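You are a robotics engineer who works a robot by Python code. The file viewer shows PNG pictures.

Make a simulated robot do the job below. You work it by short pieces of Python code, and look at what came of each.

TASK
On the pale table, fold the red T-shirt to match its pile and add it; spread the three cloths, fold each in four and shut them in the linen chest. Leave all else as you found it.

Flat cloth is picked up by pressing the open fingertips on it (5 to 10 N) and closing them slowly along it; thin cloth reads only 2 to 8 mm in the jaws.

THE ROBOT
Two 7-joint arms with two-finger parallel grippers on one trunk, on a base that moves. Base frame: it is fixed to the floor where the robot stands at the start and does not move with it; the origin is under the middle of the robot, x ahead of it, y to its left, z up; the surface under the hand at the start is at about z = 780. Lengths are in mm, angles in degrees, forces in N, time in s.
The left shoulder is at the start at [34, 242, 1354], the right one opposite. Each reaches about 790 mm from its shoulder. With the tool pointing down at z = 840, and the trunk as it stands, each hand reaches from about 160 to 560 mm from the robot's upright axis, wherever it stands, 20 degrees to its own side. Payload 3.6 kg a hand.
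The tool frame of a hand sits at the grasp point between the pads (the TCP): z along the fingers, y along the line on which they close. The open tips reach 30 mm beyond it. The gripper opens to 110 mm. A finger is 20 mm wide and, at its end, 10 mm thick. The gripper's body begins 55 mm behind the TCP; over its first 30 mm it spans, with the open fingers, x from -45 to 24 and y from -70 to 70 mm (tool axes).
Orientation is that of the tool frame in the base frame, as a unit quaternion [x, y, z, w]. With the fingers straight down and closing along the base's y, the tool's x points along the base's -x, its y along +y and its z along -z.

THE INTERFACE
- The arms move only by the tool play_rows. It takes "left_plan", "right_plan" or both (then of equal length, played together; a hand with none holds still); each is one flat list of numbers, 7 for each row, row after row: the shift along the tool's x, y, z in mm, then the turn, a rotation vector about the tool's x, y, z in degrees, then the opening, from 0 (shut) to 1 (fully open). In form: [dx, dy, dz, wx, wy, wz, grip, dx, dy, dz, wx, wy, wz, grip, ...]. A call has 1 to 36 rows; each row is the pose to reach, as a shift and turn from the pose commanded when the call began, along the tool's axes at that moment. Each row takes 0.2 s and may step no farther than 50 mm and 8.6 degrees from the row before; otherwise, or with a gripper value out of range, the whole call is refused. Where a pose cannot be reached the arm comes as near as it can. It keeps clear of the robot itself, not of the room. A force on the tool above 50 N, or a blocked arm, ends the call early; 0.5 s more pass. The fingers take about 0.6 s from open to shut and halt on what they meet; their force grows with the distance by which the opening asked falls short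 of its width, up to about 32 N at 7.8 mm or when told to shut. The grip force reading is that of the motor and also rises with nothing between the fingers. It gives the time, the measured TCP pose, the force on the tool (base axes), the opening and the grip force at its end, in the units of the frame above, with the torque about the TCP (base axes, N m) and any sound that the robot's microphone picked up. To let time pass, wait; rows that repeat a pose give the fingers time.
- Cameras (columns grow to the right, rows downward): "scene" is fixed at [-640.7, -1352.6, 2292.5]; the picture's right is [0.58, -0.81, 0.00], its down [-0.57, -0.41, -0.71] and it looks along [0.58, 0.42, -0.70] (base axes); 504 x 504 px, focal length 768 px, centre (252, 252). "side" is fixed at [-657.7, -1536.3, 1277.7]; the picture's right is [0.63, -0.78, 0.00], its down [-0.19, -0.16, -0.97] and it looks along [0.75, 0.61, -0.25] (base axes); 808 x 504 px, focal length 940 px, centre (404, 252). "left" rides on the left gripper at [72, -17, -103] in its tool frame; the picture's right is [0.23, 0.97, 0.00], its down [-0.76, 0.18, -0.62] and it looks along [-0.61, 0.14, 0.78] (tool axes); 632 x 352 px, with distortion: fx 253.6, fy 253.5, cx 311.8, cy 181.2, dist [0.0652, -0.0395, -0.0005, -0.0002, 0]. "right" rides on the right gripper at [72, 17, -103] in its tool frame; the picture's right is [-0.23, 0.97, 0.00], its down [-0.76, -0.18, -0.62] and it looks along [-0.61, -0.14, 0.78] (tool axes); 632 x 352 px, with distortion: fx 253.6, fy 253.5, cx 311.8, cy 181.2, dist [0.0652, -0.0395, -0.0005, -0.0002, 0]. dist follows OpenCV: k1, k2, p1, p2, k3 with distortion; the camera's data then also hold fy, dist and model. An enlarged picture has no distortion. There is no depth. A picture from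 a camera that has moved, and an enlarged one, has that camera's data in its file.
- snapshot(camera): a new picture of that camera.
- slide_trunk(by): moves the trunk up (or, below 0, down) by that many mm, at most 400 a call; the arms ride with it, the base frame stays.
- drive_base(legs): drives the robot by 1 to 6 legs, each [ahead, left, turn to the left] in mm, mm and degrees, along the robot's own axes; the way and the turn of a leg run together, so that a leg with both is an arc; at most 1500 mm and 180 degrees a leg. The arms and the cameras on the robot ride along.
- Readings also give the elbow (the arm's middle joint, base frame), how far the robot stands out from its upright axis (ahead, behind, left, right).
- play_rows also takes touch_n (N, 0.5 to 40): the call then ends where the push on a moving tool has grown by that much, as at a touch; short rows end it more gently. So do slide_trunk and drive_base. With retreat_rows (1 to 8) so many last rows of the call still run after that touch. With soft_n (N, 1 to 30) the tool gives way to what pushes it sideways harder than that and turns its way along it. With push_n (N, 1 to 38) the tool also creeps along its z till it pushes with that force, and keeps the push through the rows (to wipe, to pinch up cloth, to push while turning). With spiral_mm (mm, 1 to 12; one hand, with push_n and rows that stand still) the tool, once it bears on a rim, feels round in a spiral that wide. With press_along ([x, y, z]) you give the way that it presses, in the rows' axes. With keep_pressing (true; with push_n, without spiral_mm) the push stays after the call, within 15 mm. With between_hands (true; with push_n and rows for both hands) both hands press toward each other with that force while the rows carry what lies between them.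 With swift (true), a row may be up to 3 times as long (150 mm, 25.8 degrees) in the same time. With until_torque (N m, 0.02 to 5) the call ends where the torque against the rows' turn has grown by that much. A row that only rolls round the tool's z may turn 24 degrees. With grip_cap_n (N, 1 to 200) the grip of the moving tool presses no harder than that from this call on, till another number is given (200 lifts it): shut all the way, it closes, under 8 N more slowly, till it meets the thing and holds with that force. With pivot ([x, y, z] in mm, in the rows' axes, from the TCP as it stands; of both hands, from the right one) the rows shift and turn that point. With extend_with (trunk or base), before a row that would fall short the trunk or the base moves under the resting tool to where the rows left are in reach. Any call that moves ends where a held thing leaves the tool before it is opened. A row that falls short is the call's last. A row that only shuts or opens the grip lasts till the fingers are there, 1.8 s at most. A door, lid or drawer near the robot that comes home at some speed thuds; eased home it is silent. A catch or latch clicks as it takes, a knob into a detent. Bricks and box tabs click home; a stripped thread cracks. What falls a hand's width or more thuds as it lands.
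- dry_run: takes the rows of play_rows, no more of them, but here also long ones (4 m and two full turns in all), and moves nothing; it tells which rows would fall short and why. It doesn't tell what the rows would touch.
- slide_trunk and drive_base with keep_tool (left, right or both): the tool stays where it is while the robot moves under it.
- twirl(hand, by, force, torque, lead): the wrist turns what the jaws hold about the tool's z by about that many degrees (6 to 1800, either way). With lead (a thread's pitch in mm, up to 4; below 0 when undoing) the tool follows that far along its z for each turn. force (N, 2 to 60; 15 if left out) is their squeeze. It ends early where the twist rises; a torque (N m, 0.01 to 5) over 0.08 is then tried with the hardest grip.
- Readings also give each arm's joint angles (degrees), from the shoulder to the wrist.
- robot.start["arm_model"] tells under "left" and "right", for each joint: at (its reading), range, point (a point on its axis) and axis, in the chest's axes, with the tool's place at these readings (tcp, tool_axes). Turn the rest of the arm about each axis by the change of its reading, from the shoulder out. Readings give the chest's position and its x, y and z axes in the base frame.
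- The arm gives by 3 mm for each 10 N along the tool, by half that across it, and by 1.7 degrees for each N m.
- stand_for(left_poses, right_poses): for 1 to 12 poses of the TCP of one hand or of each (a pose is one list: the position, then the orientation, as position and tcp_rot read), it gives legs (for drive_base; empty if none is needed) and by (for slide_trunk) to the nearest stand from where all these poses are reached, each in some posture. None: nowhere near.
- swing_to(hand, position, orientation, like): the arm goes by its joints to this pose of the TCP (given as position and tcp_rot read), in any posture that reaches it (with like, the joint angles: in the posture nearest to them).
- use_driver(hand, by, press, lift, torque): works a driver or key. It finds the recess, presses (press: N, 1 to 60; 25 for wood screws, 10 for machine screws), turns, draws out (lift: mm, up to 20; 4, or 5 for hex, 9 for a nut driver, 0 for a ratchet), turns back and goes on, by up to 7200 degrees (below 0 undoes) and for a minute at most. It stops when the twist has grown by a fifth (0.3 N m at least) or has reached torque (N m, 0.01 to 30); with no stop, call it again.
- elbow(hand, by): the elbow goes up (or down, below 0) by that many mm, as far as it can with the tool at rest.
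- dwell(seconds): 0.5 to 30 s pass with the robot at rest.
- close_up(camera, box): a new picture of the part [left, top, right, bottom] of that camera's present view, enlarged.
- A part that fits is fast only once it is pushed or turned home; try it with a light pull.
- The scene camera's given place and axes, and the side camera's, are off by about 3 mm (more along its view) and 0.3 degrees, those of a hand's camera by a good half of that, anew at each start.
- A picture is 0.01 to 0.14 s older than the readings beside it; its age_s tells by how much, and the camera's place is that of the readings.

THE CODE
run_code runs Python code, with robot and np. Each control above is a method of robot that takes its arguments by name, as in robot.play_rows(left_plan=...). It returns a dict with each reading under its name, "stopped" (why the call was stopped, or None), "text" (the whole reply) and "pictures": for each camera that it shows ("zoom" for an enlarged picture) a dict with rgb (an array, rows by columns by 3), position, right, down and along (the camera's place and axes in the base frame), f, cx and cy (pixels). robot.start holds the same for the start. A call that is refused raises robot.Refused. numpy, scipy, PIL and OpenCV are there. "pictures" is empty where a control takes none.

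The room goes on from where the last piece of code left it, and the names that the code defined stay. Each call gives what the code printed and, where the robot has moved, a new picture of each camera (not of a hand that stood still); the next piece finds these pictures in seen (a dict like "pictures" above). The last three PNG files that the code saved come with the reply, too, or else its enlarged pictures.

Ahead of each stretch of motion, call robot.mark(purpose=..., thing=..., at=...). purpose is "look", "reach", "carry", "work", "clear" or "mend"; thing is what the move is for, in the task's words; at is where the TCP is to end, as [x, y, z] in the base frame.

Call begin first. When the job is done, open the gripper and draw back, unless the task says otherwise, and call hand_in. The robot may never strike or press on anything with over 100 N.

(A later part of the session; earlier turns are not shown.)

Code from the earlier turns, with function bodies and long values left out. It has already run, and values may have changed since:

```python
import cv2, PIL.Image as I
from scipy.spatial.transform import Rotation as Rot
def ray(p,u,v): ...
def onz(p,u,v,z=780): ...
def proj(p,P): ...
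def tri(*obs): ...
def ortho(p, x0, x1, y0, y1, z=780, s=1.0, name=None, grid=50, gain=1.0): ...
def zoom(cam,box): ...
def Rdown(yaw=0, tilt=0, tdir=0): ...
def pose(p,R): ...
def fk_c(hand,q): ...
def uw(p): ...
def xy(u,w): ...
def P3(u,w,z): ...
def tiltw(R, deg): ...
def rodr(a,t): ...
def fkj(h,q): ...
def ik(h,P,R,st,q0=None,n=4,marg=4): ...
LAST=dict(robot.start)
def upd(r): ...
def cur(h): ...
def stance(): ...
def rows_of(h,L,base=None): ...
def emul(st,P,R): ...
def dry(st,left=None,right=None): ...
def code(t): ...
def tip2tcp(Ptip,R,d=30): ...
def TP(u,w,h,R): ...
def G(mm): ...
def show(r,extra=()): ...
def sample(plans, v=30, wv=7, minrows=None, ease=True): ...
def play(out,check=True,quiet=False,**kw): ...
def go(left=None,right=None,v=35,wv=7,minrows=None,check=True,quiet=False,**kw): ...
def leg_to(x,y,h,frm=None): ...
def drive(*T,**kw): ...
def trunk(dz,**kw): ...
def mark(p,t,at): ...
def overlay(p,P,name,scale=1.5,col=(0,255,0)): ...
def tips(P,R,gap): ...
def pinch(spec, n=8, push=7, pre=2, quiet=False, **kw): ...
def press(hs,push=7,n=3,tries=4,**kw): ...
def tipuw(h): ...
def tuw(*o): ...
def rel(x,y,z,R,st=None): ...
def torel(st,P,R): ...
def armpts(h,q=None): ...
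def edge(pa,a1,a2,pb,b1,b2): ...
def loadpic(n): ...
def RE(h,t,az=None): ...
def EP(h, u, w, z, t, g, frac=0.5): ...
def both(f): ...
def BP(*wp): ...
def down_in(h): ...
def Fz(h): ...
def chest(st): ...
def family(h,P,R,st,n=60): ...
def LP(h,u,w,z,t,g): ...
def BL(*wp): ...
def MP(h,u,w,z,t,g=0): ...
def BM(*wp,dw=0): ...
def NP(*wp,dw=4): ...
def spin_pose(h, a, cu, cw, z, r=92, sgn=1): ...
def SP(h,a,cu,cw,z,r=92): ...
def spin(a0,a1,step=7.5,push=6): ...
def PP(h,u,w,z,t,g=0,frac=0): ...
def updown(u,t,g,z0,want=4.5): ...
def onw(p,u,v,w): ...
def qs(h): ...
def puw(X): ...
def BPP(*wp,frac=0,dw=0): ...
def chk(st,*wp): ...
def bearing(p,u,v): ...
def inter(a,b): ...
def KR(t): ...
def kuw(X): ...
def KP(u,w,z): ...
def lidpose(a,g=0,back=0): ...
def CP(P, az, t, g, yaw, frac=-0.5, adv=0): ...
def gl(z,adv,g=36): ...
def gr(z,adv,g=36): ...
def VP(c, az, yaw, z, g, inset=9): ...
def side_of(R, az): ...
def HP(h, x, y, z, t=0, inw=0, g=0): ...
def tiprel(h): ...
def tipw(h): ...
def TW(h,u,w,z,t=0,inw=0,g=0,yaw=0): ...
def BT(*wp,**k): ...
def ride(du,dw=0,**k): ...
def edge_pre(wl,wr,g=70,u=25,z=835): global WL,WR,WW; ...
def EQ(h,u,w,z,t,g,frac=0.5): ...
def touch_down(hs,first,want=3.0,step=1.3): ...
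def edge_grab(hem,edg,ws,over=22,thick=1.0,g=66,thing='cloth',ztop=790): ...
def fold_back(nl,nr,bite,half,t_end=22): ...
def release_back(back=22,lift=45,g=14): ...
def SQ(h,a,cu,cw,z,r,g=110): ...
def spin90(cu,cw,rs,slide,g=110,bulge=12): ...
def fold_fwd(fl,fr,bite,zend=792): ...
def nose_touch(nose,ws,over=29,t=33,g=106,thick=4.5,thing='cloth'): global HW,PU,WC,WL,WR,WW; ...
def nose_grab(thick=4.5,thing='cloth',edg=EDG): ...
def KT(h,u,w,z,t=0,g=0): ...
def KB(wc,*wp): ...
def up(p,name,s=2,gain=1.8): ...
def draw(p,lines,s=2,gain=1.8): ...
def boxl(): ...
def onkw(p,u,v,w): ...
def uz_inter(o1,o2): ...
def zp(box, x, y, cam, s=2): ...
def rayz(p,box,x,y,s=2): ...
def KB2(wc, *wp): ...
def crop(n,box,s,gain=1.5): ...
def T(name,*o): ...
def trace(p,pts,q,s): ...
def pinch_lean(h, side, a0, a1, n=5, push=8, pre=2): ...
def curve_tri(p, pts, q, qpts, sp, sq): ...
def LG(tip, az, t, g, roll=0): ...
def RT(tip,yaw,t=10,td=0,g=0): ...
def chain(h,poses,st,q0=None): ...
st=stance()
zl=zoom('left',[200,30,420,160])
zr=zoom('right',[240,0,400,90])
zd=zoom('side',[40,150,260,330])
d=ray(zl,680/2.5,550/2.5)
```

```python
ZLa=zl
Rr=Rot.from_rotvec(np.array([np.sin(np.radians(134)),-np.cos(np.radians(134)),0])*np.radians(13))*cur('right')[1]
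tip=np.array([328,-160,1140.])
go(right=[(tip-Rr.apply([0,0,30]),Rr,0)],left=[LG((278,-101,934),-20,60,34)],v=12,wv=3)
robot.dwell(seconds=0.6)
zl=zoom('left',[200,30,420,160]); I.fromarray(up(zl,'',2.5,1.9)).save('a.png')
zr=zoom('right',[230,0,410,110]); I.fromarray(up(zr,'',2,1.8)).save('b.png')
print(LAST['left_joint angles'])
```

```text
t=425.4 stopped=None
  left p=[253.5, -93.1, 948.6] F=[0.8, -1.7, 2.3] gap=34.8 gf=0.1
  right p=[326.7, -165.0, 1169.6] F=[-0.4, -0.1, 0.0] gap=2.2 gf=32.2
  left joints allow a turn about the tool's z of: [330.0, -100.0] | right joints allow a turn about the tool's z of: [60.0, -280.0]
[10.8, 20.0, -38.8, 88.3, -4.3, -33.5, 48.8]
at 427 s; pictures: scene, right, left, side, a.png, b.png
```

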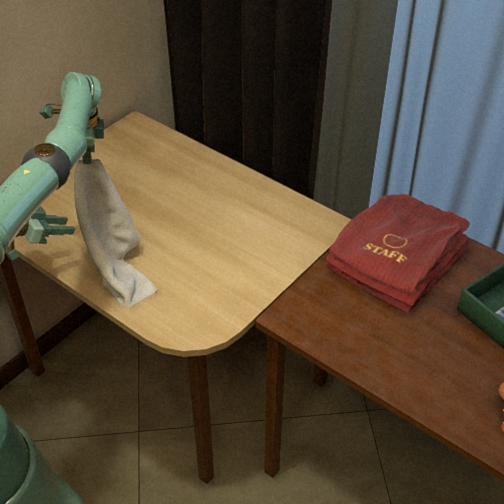

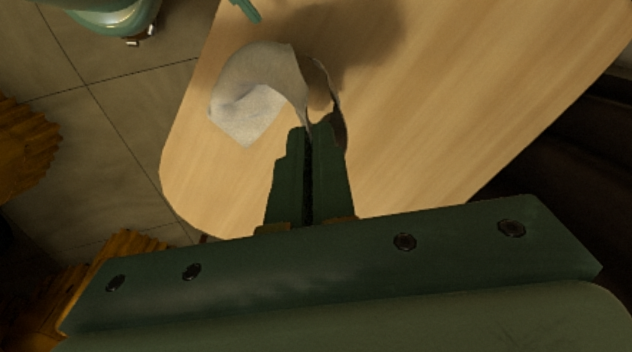

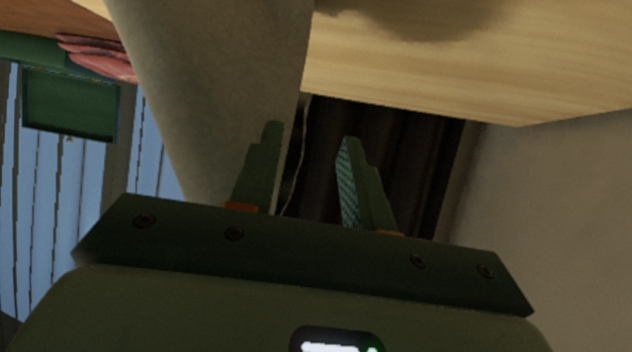

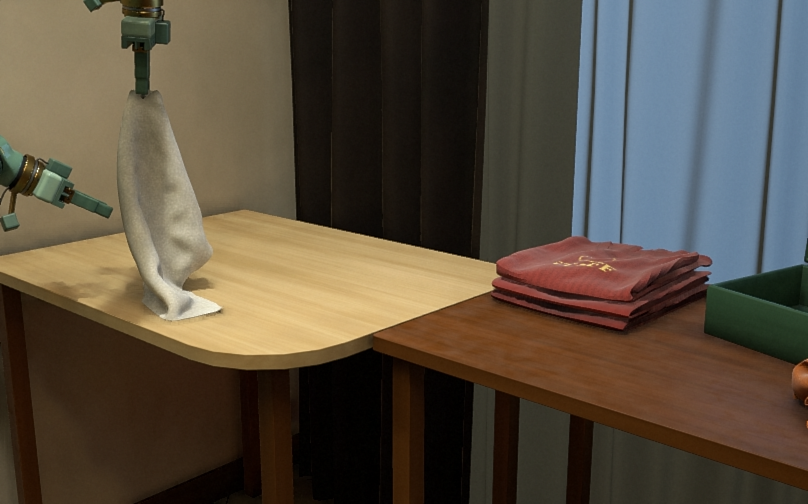

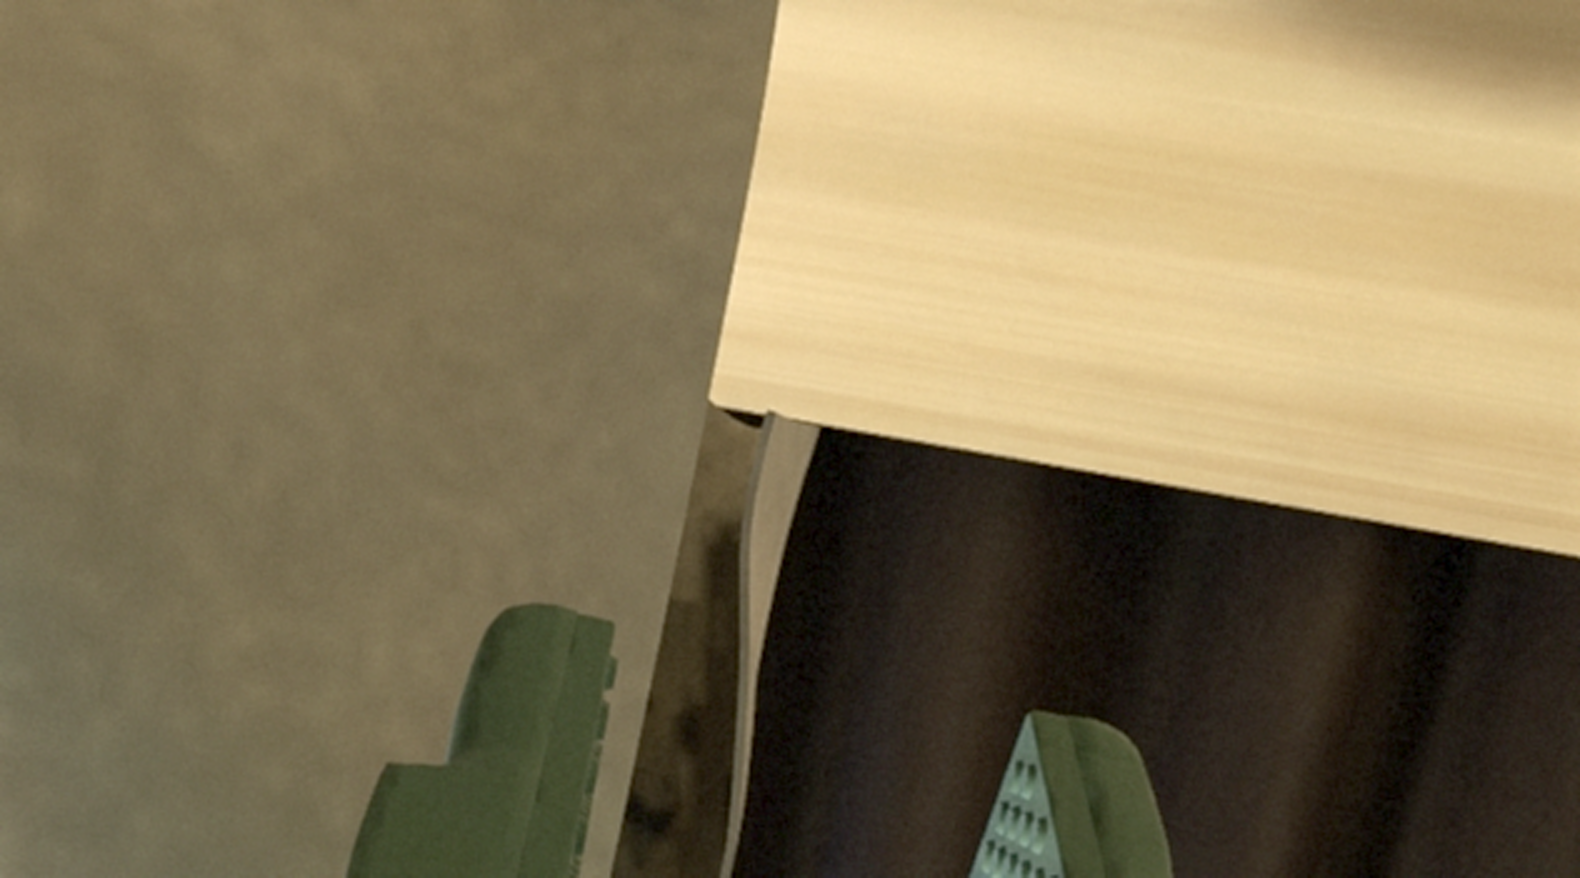

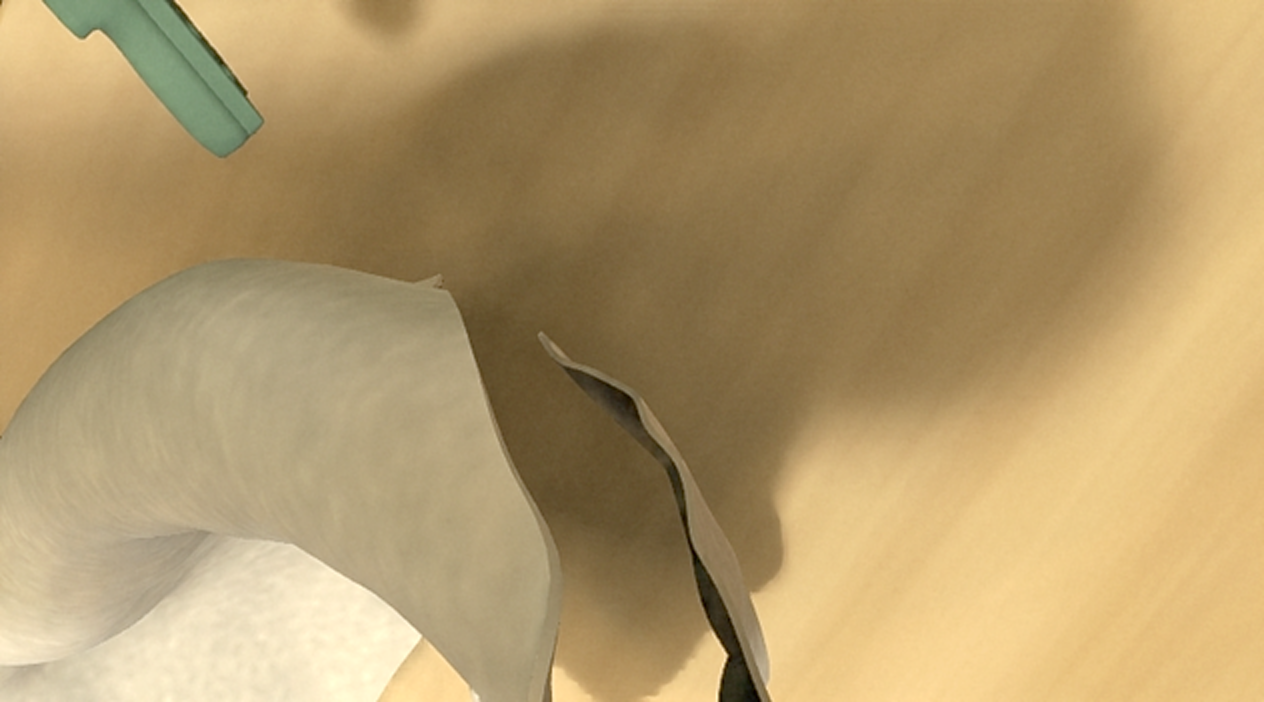

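```python
Dc=T('D',(zl,771/2.5,411/2.5),(zr,541/2,333/2))
p,R=cur('left'); f=p+R.apply([-10,-17.4,30]); print('finger top inner corner',f.round(1),(proj(zr,f)*2).round(0), onz(zr,131,61,f[2]).round(1))
for x,y in((541,333),(565,365),(630,392),(680,460),(560,368),(670,470),(690,540)): print((x,y),[onz(zr,x/2,y/2,z).round(0).tolist() for z in (905,930,960)])
print('C edge'); 
for x,y in((448,292),(475,370),(510,465),(550,545),(330,268),(240,258)): print((x,y),[onz(zr,x/2,y/2,z).round(0).tolist() for z in (860,915,1000)])
curve_tri(zl,[(778,5),(745,200),(710,400),(668,600),(612,870)],zr,[(240,258),(330,268),(448,292),(475,370),(510,465),(550,545),(558,600)],2.5,2);
```

```text
D [ 338.8 -129.   896.5] [1.1 1.1]
finger top inner corner [ 276.6 -120.1  942.4] [281. 108.] [ 274.7 -123.5  942.4]
(541, 333) [[337.0, -130.0, 905.0], [334.0, -129.0, 930.0], [329.0, -128.0, 960.0]]
(565, 365) [[344.0, -133.0, 905.0], [340.0, -132.0, 930.0], [336.0, -130.0, 960.0]]
(630, 392) [[359.0, -130.0, 905.0], [354.0, -130.0, 930.0], [348.0, -129.0, 960.0]]
(680, 460) [[375.0, -137.0, 905.0], [369.0, -135.0, 930.0], [362.0, -134.0, 960.0]]
(560, 368) [[344.0, -134.0, 905.0], [340.0, -132.0, 930.0], [335.0, -131.0, 960.0]]
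(670, 470) [[374.0, -139.0, 905.0], [368.0, -138.0, 930.0], [361.0, -136.0, 960.0]]
(690, 540) [[386.0, -149.0, 905.0], [379.0, -147.0, 930.0], [371.0, -145.0, 960.0]]
C edge
(448, 292) [[321.0, -134.0, 860.0], [316.0, -132.0, 915.0], [309.0, -129.0, 1000.0]]
(475, 370) [[334.0, -145.0, 860.0], [327.0, -142.0, 915.0], [317.0, -136.0, 1000.0]]
(510, 465) [[351.0, -159.0, 860.0], [342.0, -154.0, 915.0], [328.0, -145.0, 1000.0]]
(550, 545) [[368.0, -171.0, 860.0], [357.0, -164.0, 915.0], [340.0, -153.0, 1000.0]]
(330, 268) [[296.0, -143.0, 860.0], [295.0, -139.0, 915.0], [292.0, -134.0, 1000.0]]
(240, 258) [[279.0, -150.0, 860.0], [279.0, -146.0, 915.0], [280.0, -140.0, 1000.0]]
(778, 5) [ 322. -133.  858.] [1.8 1.8]
(745, 200) [ 320. -132.  879.] [1.9 1.9]
(710, 400) [ 318. -131.  900.] [1.9 1.9]
(668, 600) [ 316. -130.  922.] [1.6 1.6]
(612, 870) [ 313. -129.  952.] [1.2 1.2]
at 427 s; pictures: none, as the robot has not moved
```

```python
def LI(x,y,z,az,t,g):  # by the inner tip edge of the finger on the right
    n=np.array([-np.sin(np.radians(az)),np.cos(np.radians(az)),0]); return LG(np.array([x,y,z])+n*g/2,az,t,g)
mark('reach','white cloth, second corner',LI(366,-141,901,-15,60,34)[0])
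go(left=[LI(314,-120,923,-21,60,34),LI(331,-133,916,-20,60,34),LI(366,-141,902,-15,60,34)],v=[14,9,12],wv=4)
zl=zoom('left',[200,50,420,180]); I.fromarray(up(zl,'',2.5,1.9)).save('a.png')
zr=zoom('right',[230,0,410,110]); I.fromarray(up(zr,'',2,1.8)).save('b.png')
```

```text
t=429.2 stopped=None
  left p=[345.0, -117.3, 917.1] F=[0.9, -2.1, 2.1] gap=34.8 gf=0.1
  right p=[326.9, -164.7, 1169.6] F=[-0.1, -0.1, -0.1] gap=2.2 gf=32.2
  left joints allow a turn about the tool's z of: [330.0, -80.0]
at 430 s; pictures: scene, left, side, a.png, b.png
```

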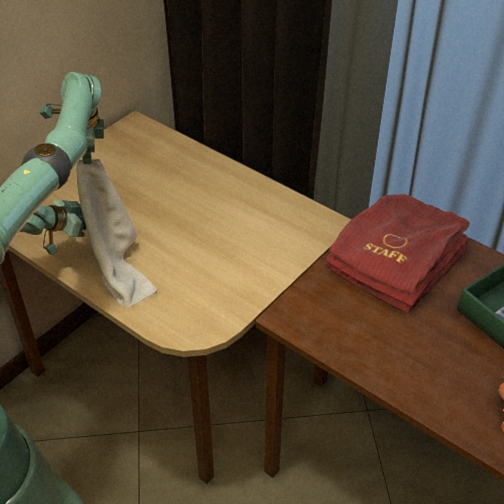

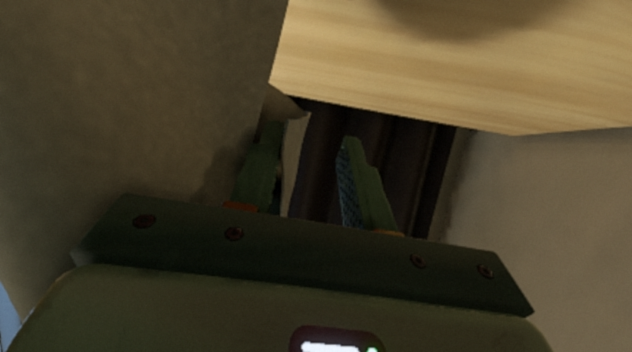

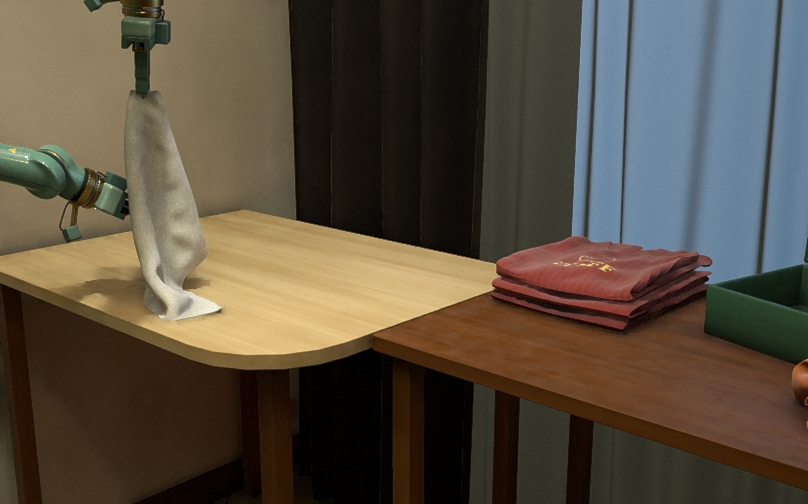

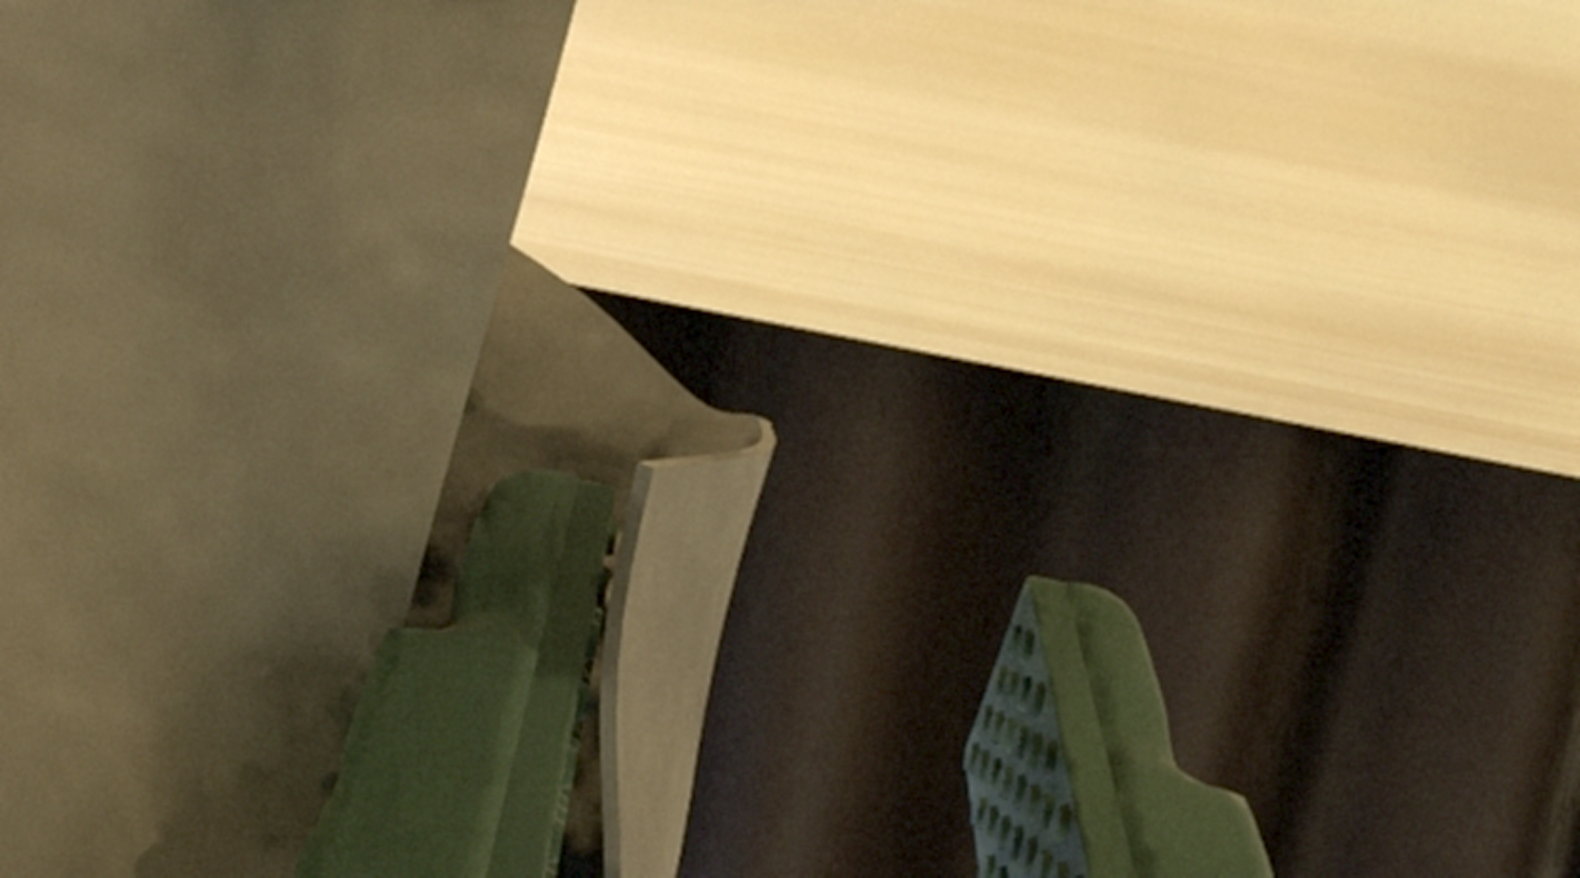

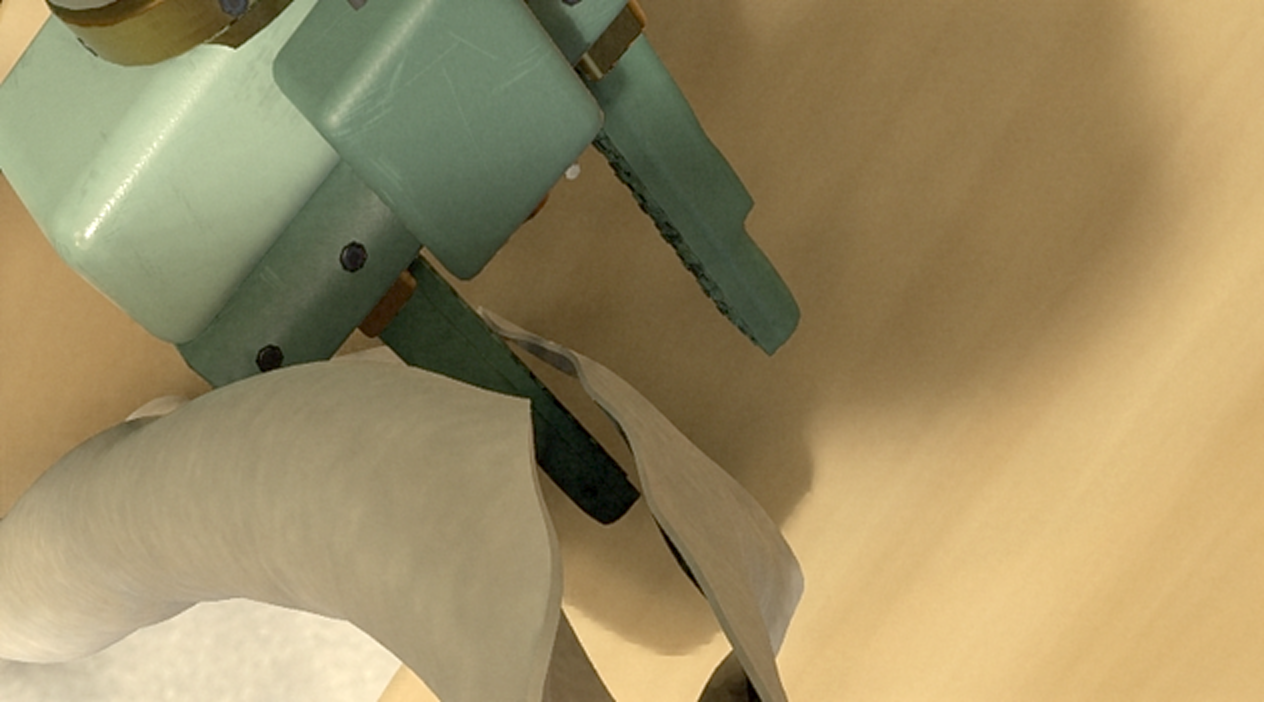

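```python
Dc=T('D',(zl,645/2.5,462/2.5),(zr,480/2,308/2))
p,R=cur('left'); dt=R.inv().apply(Dc-p); print('D in tool',dt.round(1))
fw=np.array([np.cos(np.radians(-15)),np.sin(np.radians(-15)),0]); depth=(p+R.apply([0,0,30])-Dc)@fw; print('depth',depth)
back=np.clip(depth-27,0,18)
p1=p-fw*back+R.apply([0,-11,0])
go(left=[(p-fw*back*0.7+R.apply([0,-5,0]),R,G(20)),(p1,R,0),(p1,R,0)],v=10,minrows=[1.5,1.5,2])
zl=zoom('left',[200,50,420,180]); I.fromarray(up(zl,'',2,1.9)).save('a.png')
zr=zoom('right',[230,0,410,110]); I.fromarray(up(zr,'',2,1.8)).save('b.png')
```

```text
D [ 325.7 -130.1  897.5] [2.2 2.2]
D in tool [ 24.6 -17.4  -3.5]
depth 41.370199377480354
t=430.8 stopped=None
  left p=[328.4, -124.0, 917.3] F=[0.8, -1.8, 2.0] gap=1.9 gf=31.9
  right p=[326.9, -164.7, 1169.6] F=[-0.4, -0.2, -0.3] gap=2.2 gf=31.9
  left joints allow a turn about the tool's z of: [330.0, -70.0]
at 431 s; pictures: scene, left, side, a.png, b.png
```

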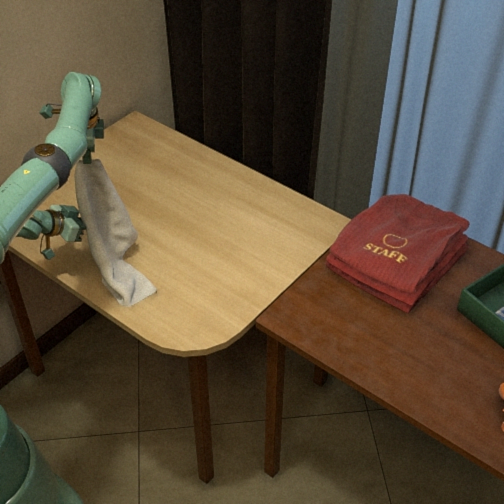

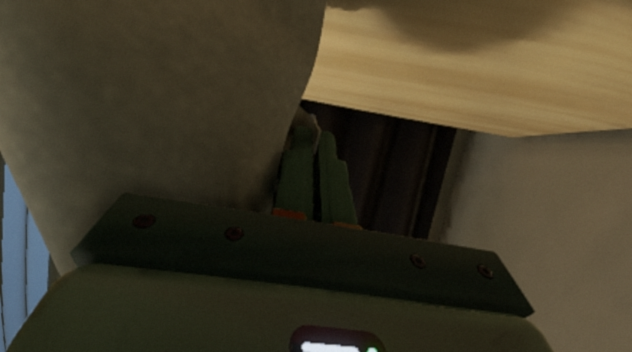

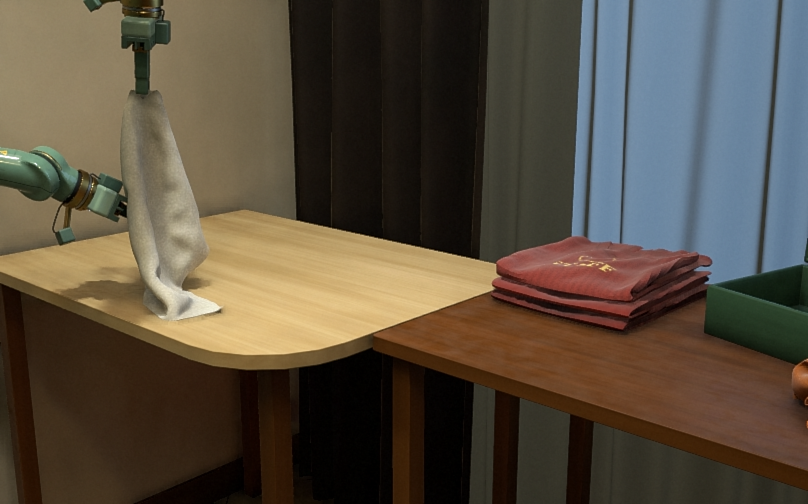

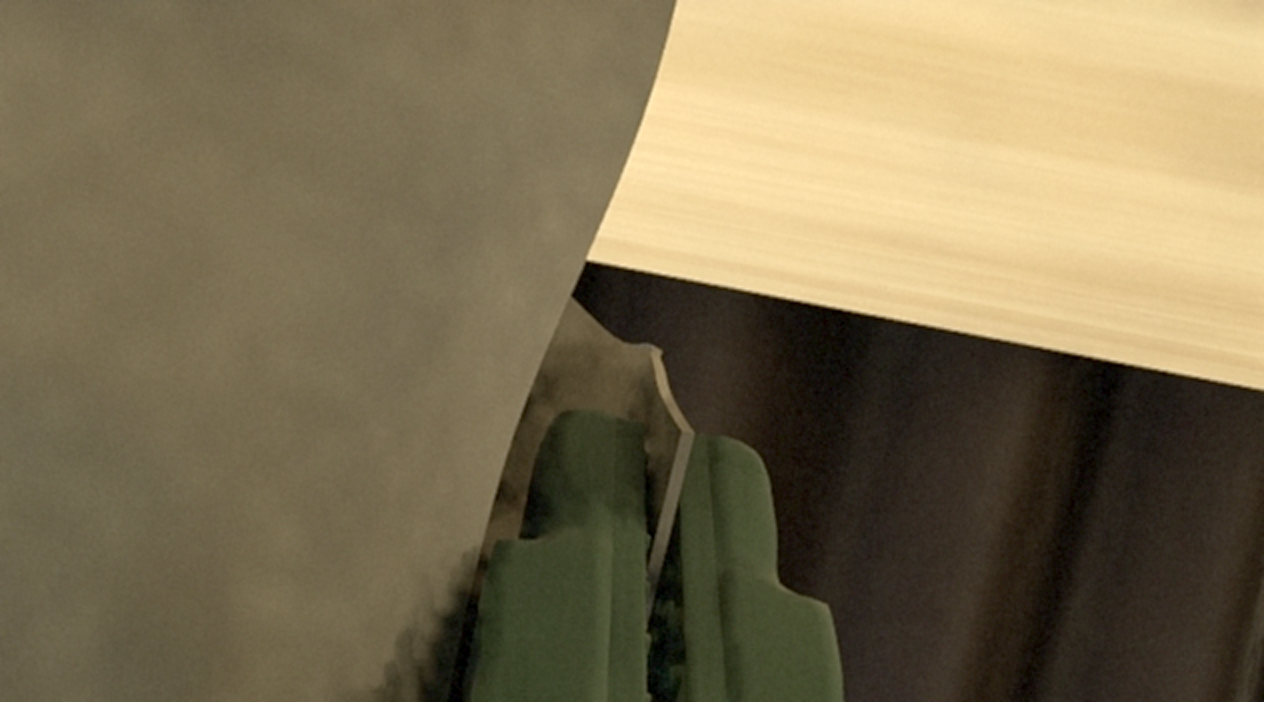

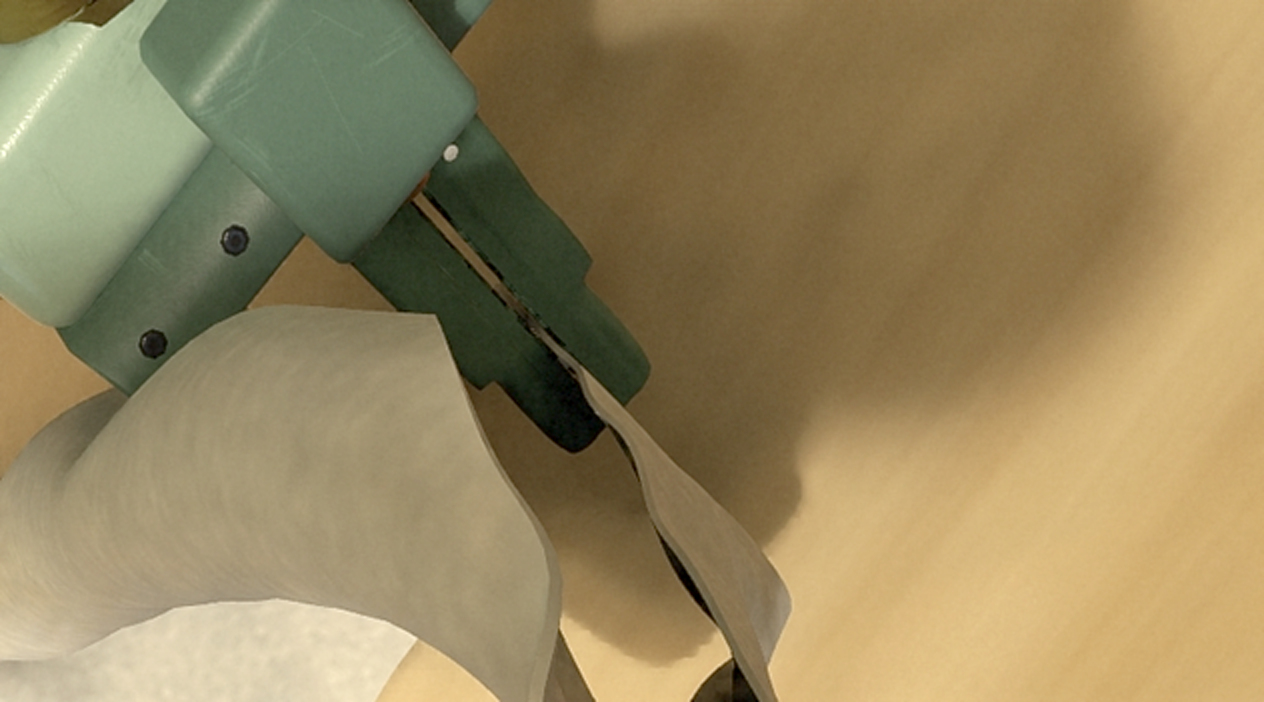

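```python
PLl=[LG((335,-92,975),-24,40,0),LG((305,-95,1095),-55,20,0),HP('left',490,106,1195,6,0)]
PLr=[RT((322,-205,1160),-5,8),RT((298,-280,1185),42,8),HP('right',490,-106,1195,6,10)]
chain('left',PLl,stance()); chain('right',PLr,stance())
out=sample({'left':PLl,'right':PLr},30,7)
print([round(np.linalg.norm(a[0]+a[1].apply([0,0,30])-b[0]-b[1].apply([0,0,30]))) for a,b in zip(out['left'],out['right'])])
print(robot.dry_run(left_plan=rows_of('left',out['left']),right_plan=rows_of('right',out['right']))['text'])
```

```text
left worst 0 [ 32.  23. -45.  84.  41. -64.  38.] [ -25.  140. 1151.]
left worst 0 [  54.   26.  -49.   86.   91. -105.   24.] [  49.  151. 1235.]
left worst 0 [  75.   23.  -64.   93.  121. -136.   23.] [  94.  130. 1324.]
right worst 0.3 [  88.   -2.  -88.   51.  112. -103.   88.] [  86. -409. 1379.]
right worst 0.3 [  88.   14.  -82.   73.  114. -111.   49.] [  80. -500. 1378.]
right worst 0.5 [  80.   31.  -72.   96.  117. -112.    9.] [  44. -587. 1348.]
[239, 235, 231, 228, 225, 221, 217, 212, 208, 205, 204, 204, 205, 206, 207, 208, 209, 210, 211, 212, 212]
every row is in reach
at 431 s; pictures: scene, side
```

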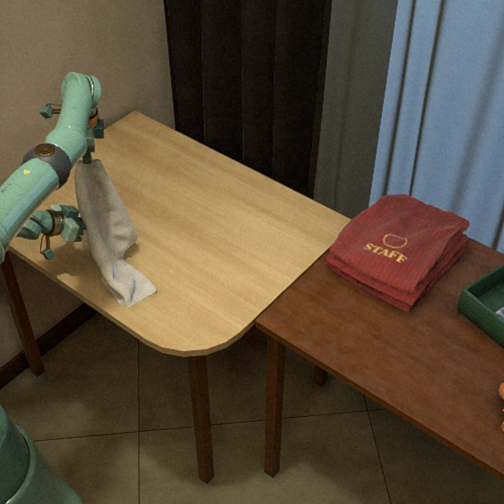

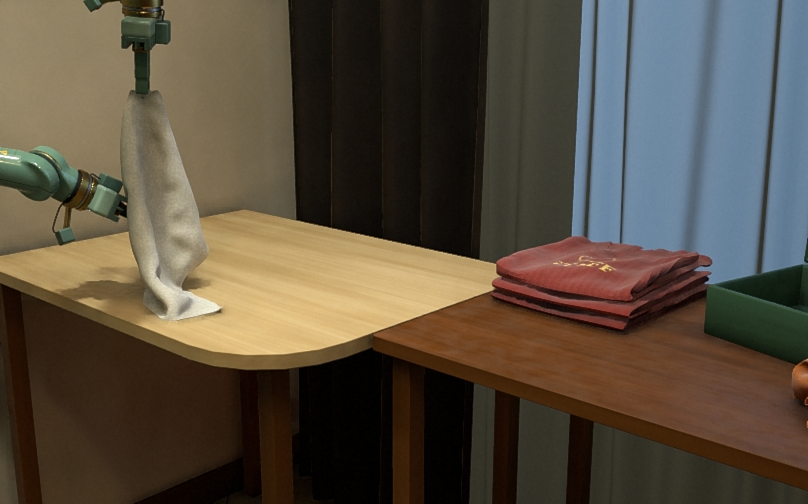

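```python
mark('work','white cloth, spread',PLl[-1][0])
play(out)
print(LAST['left_joint angles'],LAST['left_elbow'],LAST['right_joint angles'])
zd=zoom('side',[20,20,320,340]); I.fromarray(up(zd,'',1.5,1.6)).save('a.png')
zs=zoom('scene',[0,100,200,330]); I.fromarray(up(zs,'',1.6,1.6)).save('b.png')
```

```text
t=435.9 stopped=None
  left p=[247.2, -112.9, 1225.3] F=[-0.2, -0.1, -0.7] gap=1.9 gf=31.9
  right p=[235.0, -328.0, 1225.1] F=[-0.1, -0.2, 0.1] gap=2.2 gf=31.8
  left joints allow a turn about the tool's z of: [210.0, -200.0] | right joints allow a turn about the tool's z of: [200.0, -200.0]
[77.4, 22.9, -66.3, 91.3, 120.7, -133.9, 21.7] [91.2, 128.1, 1332.1] [81.5, 30.7, -72.8, 94.5, 118.0, -111.3, 8.6]
at 437 s; pictures: scene, right, left, side, a.png, b.png
```

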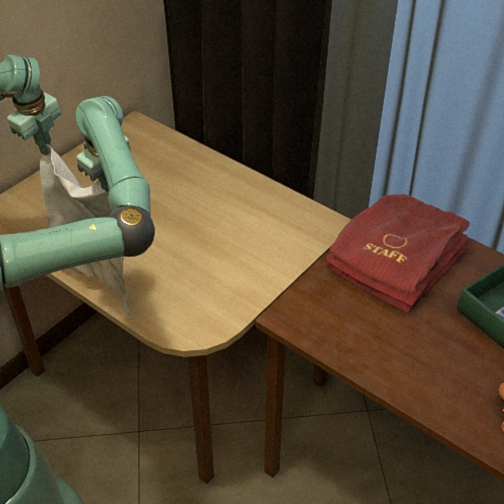

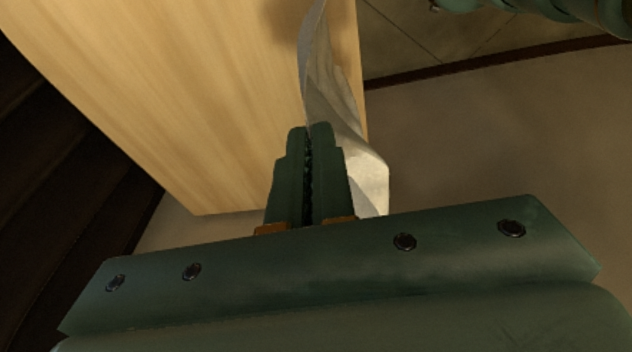

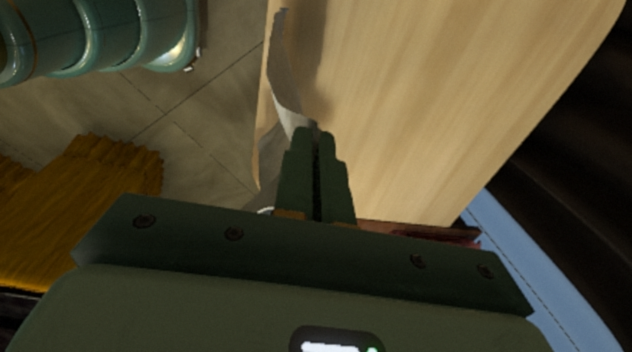

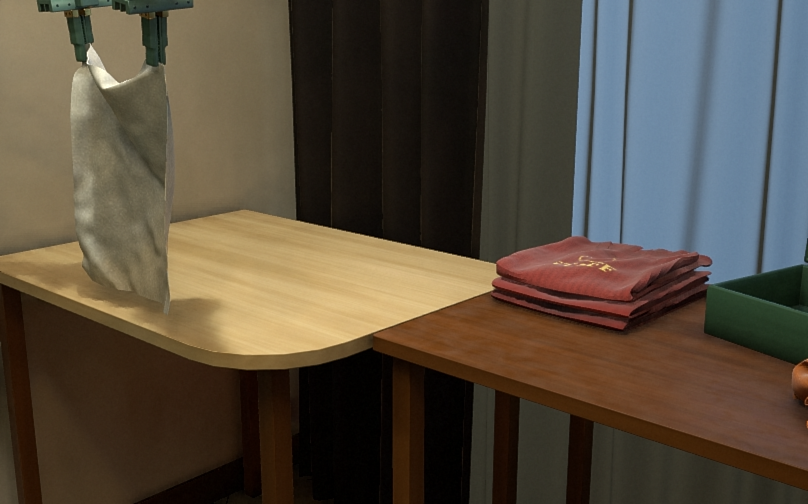

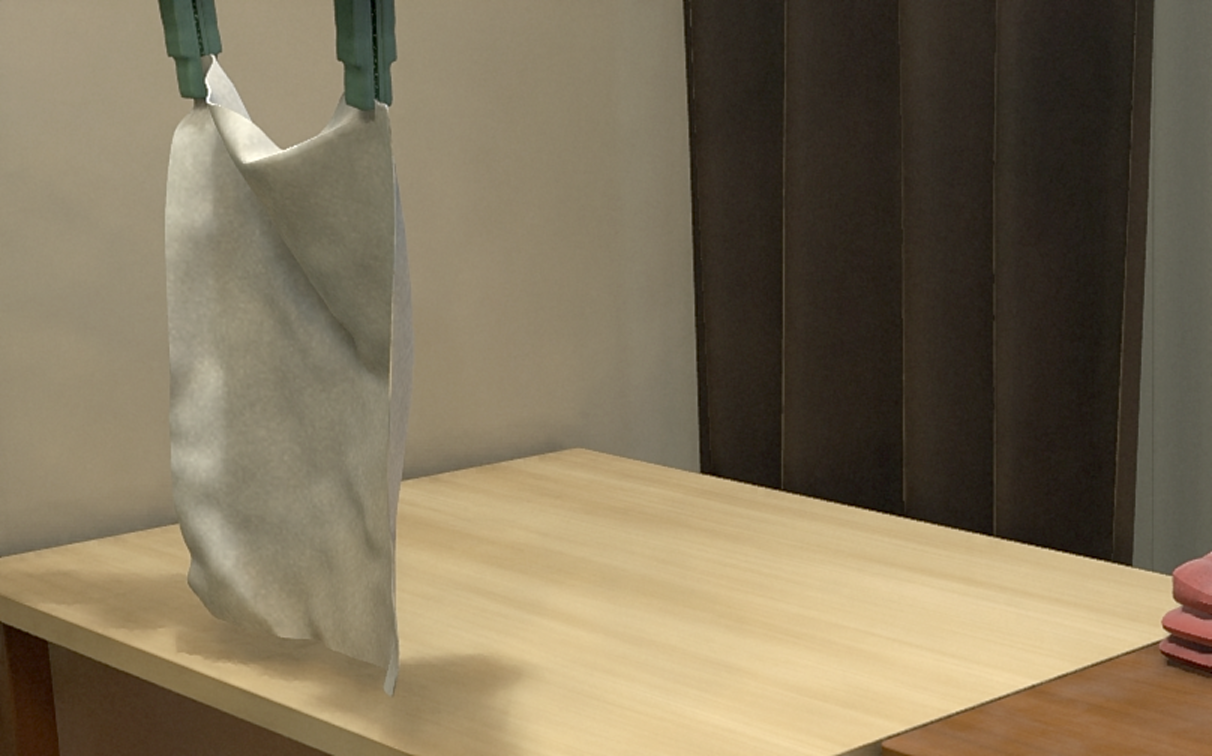

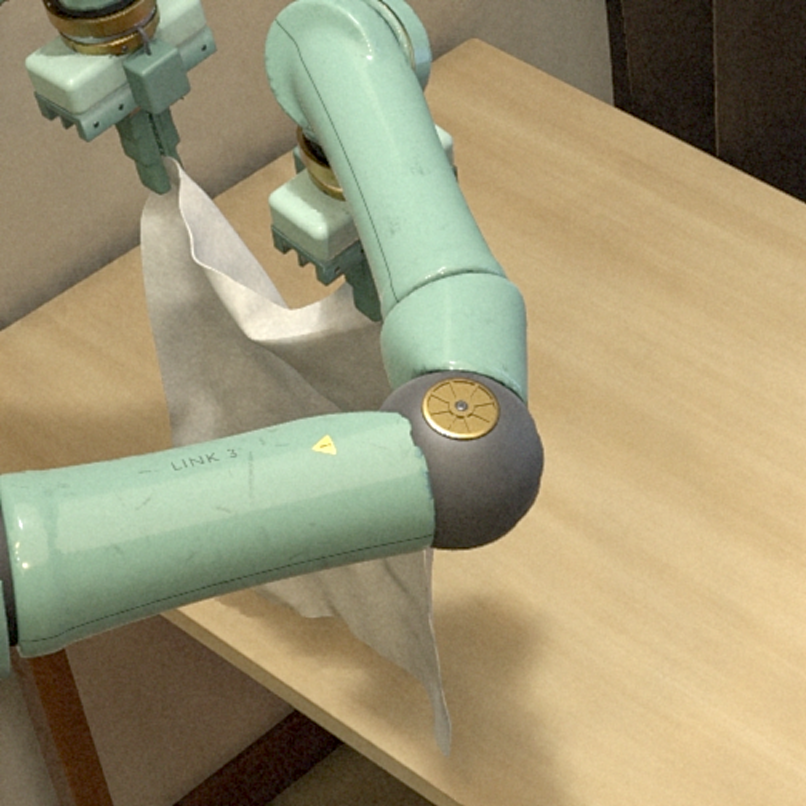

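```python
print(tipuw('left'),tipuw('right'))
WC=-60; HW=119
go(left=[TW('left',-35,WC+HW,1190,4,-10)],right=[TW('right',-35,WC-HW,1190,4,14)],v=18,wv=4)
print(np.linalg.norm(tiprel('left')-tiprel('right')),LAST['left_joint angles'],LAST['left_elbow'])
zd=zoom('side',[0,20,260,340]); I.fromarray(up(zd,'',1.5,1.6)).save('a.png')
zs=zoom('scene',[0,100,200,330]); I.fromarray(up(zs,'',1.6,1.6)).save('b.png')
```

```text
[ 37.5  16.8 412.5] [  36.4 -193.7  412.7]
t=440.5 stopped=None
  left p=[177.6, -71.4, 1218.9] F=[-0.2, -0.1, -1.4] gap=1.9 gf=32.3
  right p=[164.8, -311.6, 1218.4] F=[-0.1, -0.2, 0.1] gap=2.2 gf=31.6
  left joints allow a turn about the tool's z of: [220.0, -180.0] | right joints allow a turn about the tool's z of: [200.0, -220.0]
238.4160516318007 [83.5, 31.6, -78.1, 109.0, 131.9, -138.0, 36.6] [80.1, 170.8, 1361.0]
at 441 s; pictures: scene, right, left, side, a.png, b.png
```

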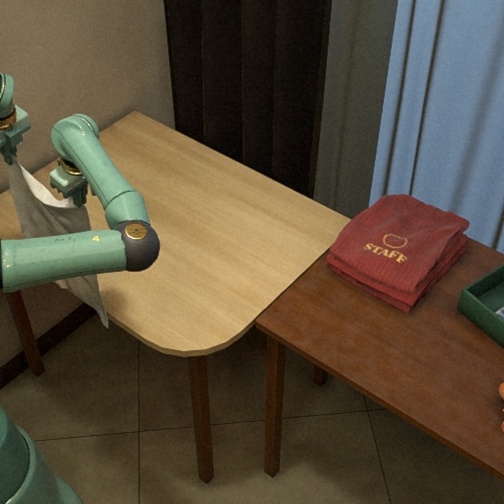

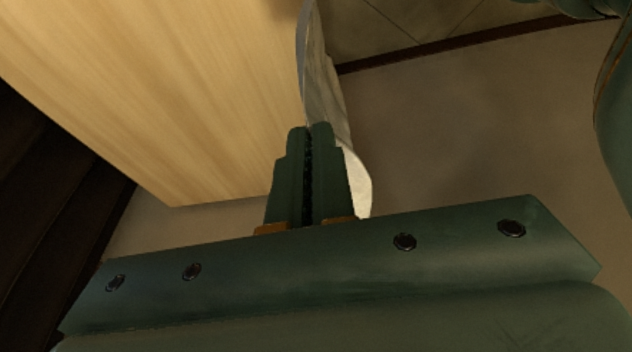

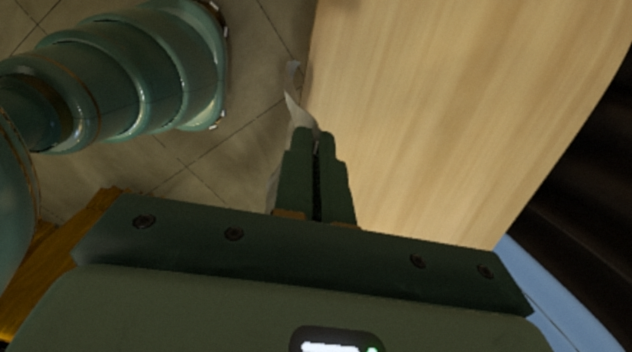

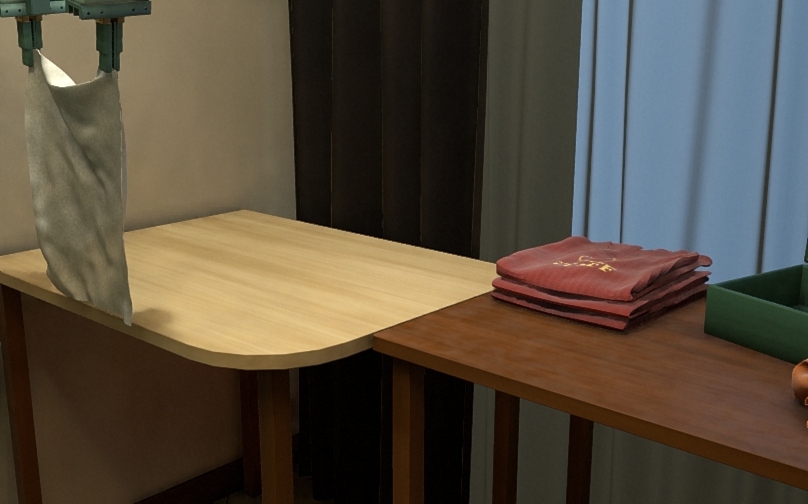

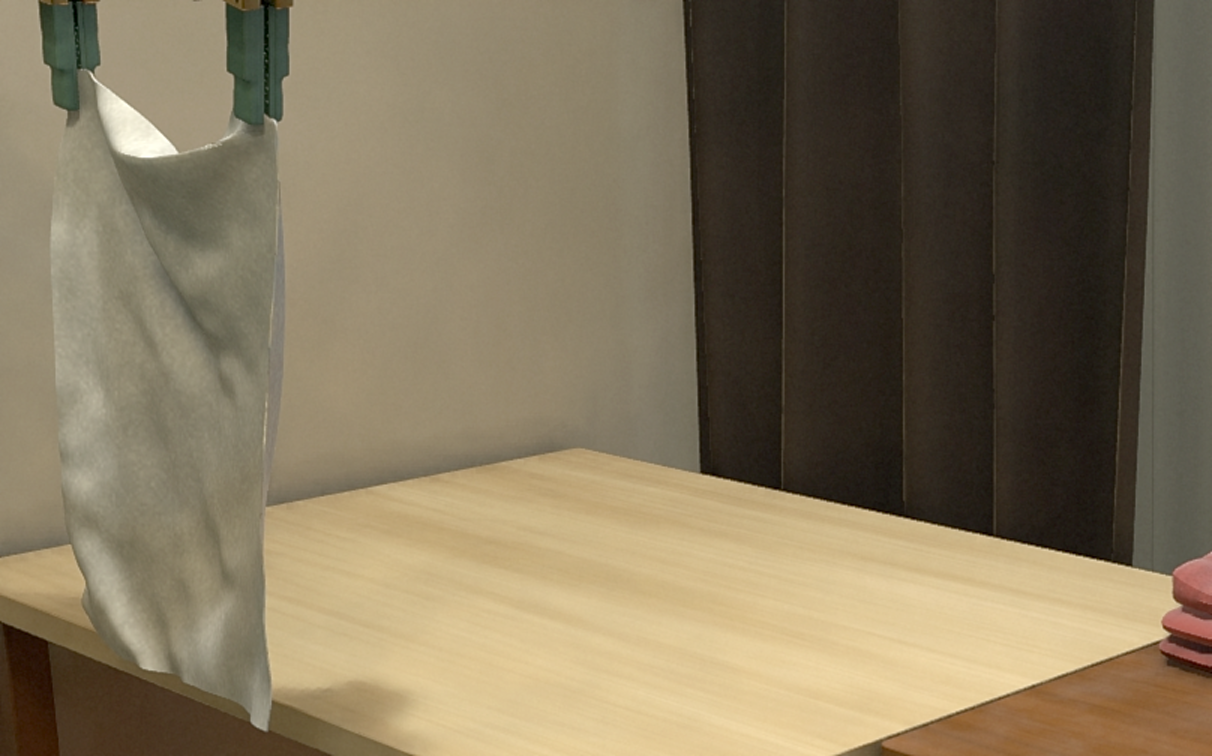

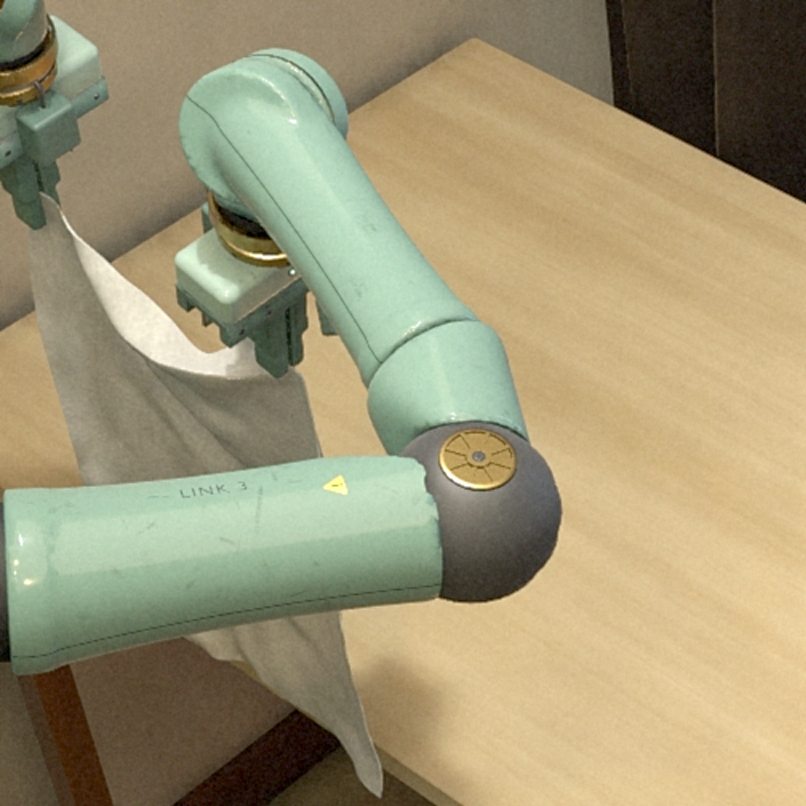

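```python
HW=128.5
go(left=[TW('left',-42,WC+HW,1170,4,-10)],right=[TW('right',-42,WC-HW,1170,4,14)],v=10,wv=4)
trunk(-105)
print(np.linalg.norm(tiprel('left')-tiprel('right')),LAST['left_wrist_force'],LAST['right_wrist_force'],LAST['left_elbow'],tipuw('left'))
zd=zoom('side',[0,100,260,420]); I.fromarray(up(zd,'',1.5,1.6)).save('a.png')
```

```text
t=444.3 stopped=None
  left p=[172.1, -62.9, 1199.4] F=[0.0, -0.5, -1.5] gap=1.9 gf=31.3
  right p=[158.3, -320.7, 1199.3] F=[-0.4, -0.3, 0.0] gap=2.2 gf=31.7
  left joints allow a turn about the tool's z of: [220.0, -180.0] | right joints allow a turn about the tool's z of: [200.0, -210.0]
trunk (-245.4, -192.0, -3.0, -105.60000000000014) None
256.7187459804608 [0.1, -0.4, -1.6] [-0.4, -0.3, -0.1] [96.9, 185.0, 1289.8] [-42.   68.1 243.8]
at 447 s; pictures: scene, right, left, side, a.png
```

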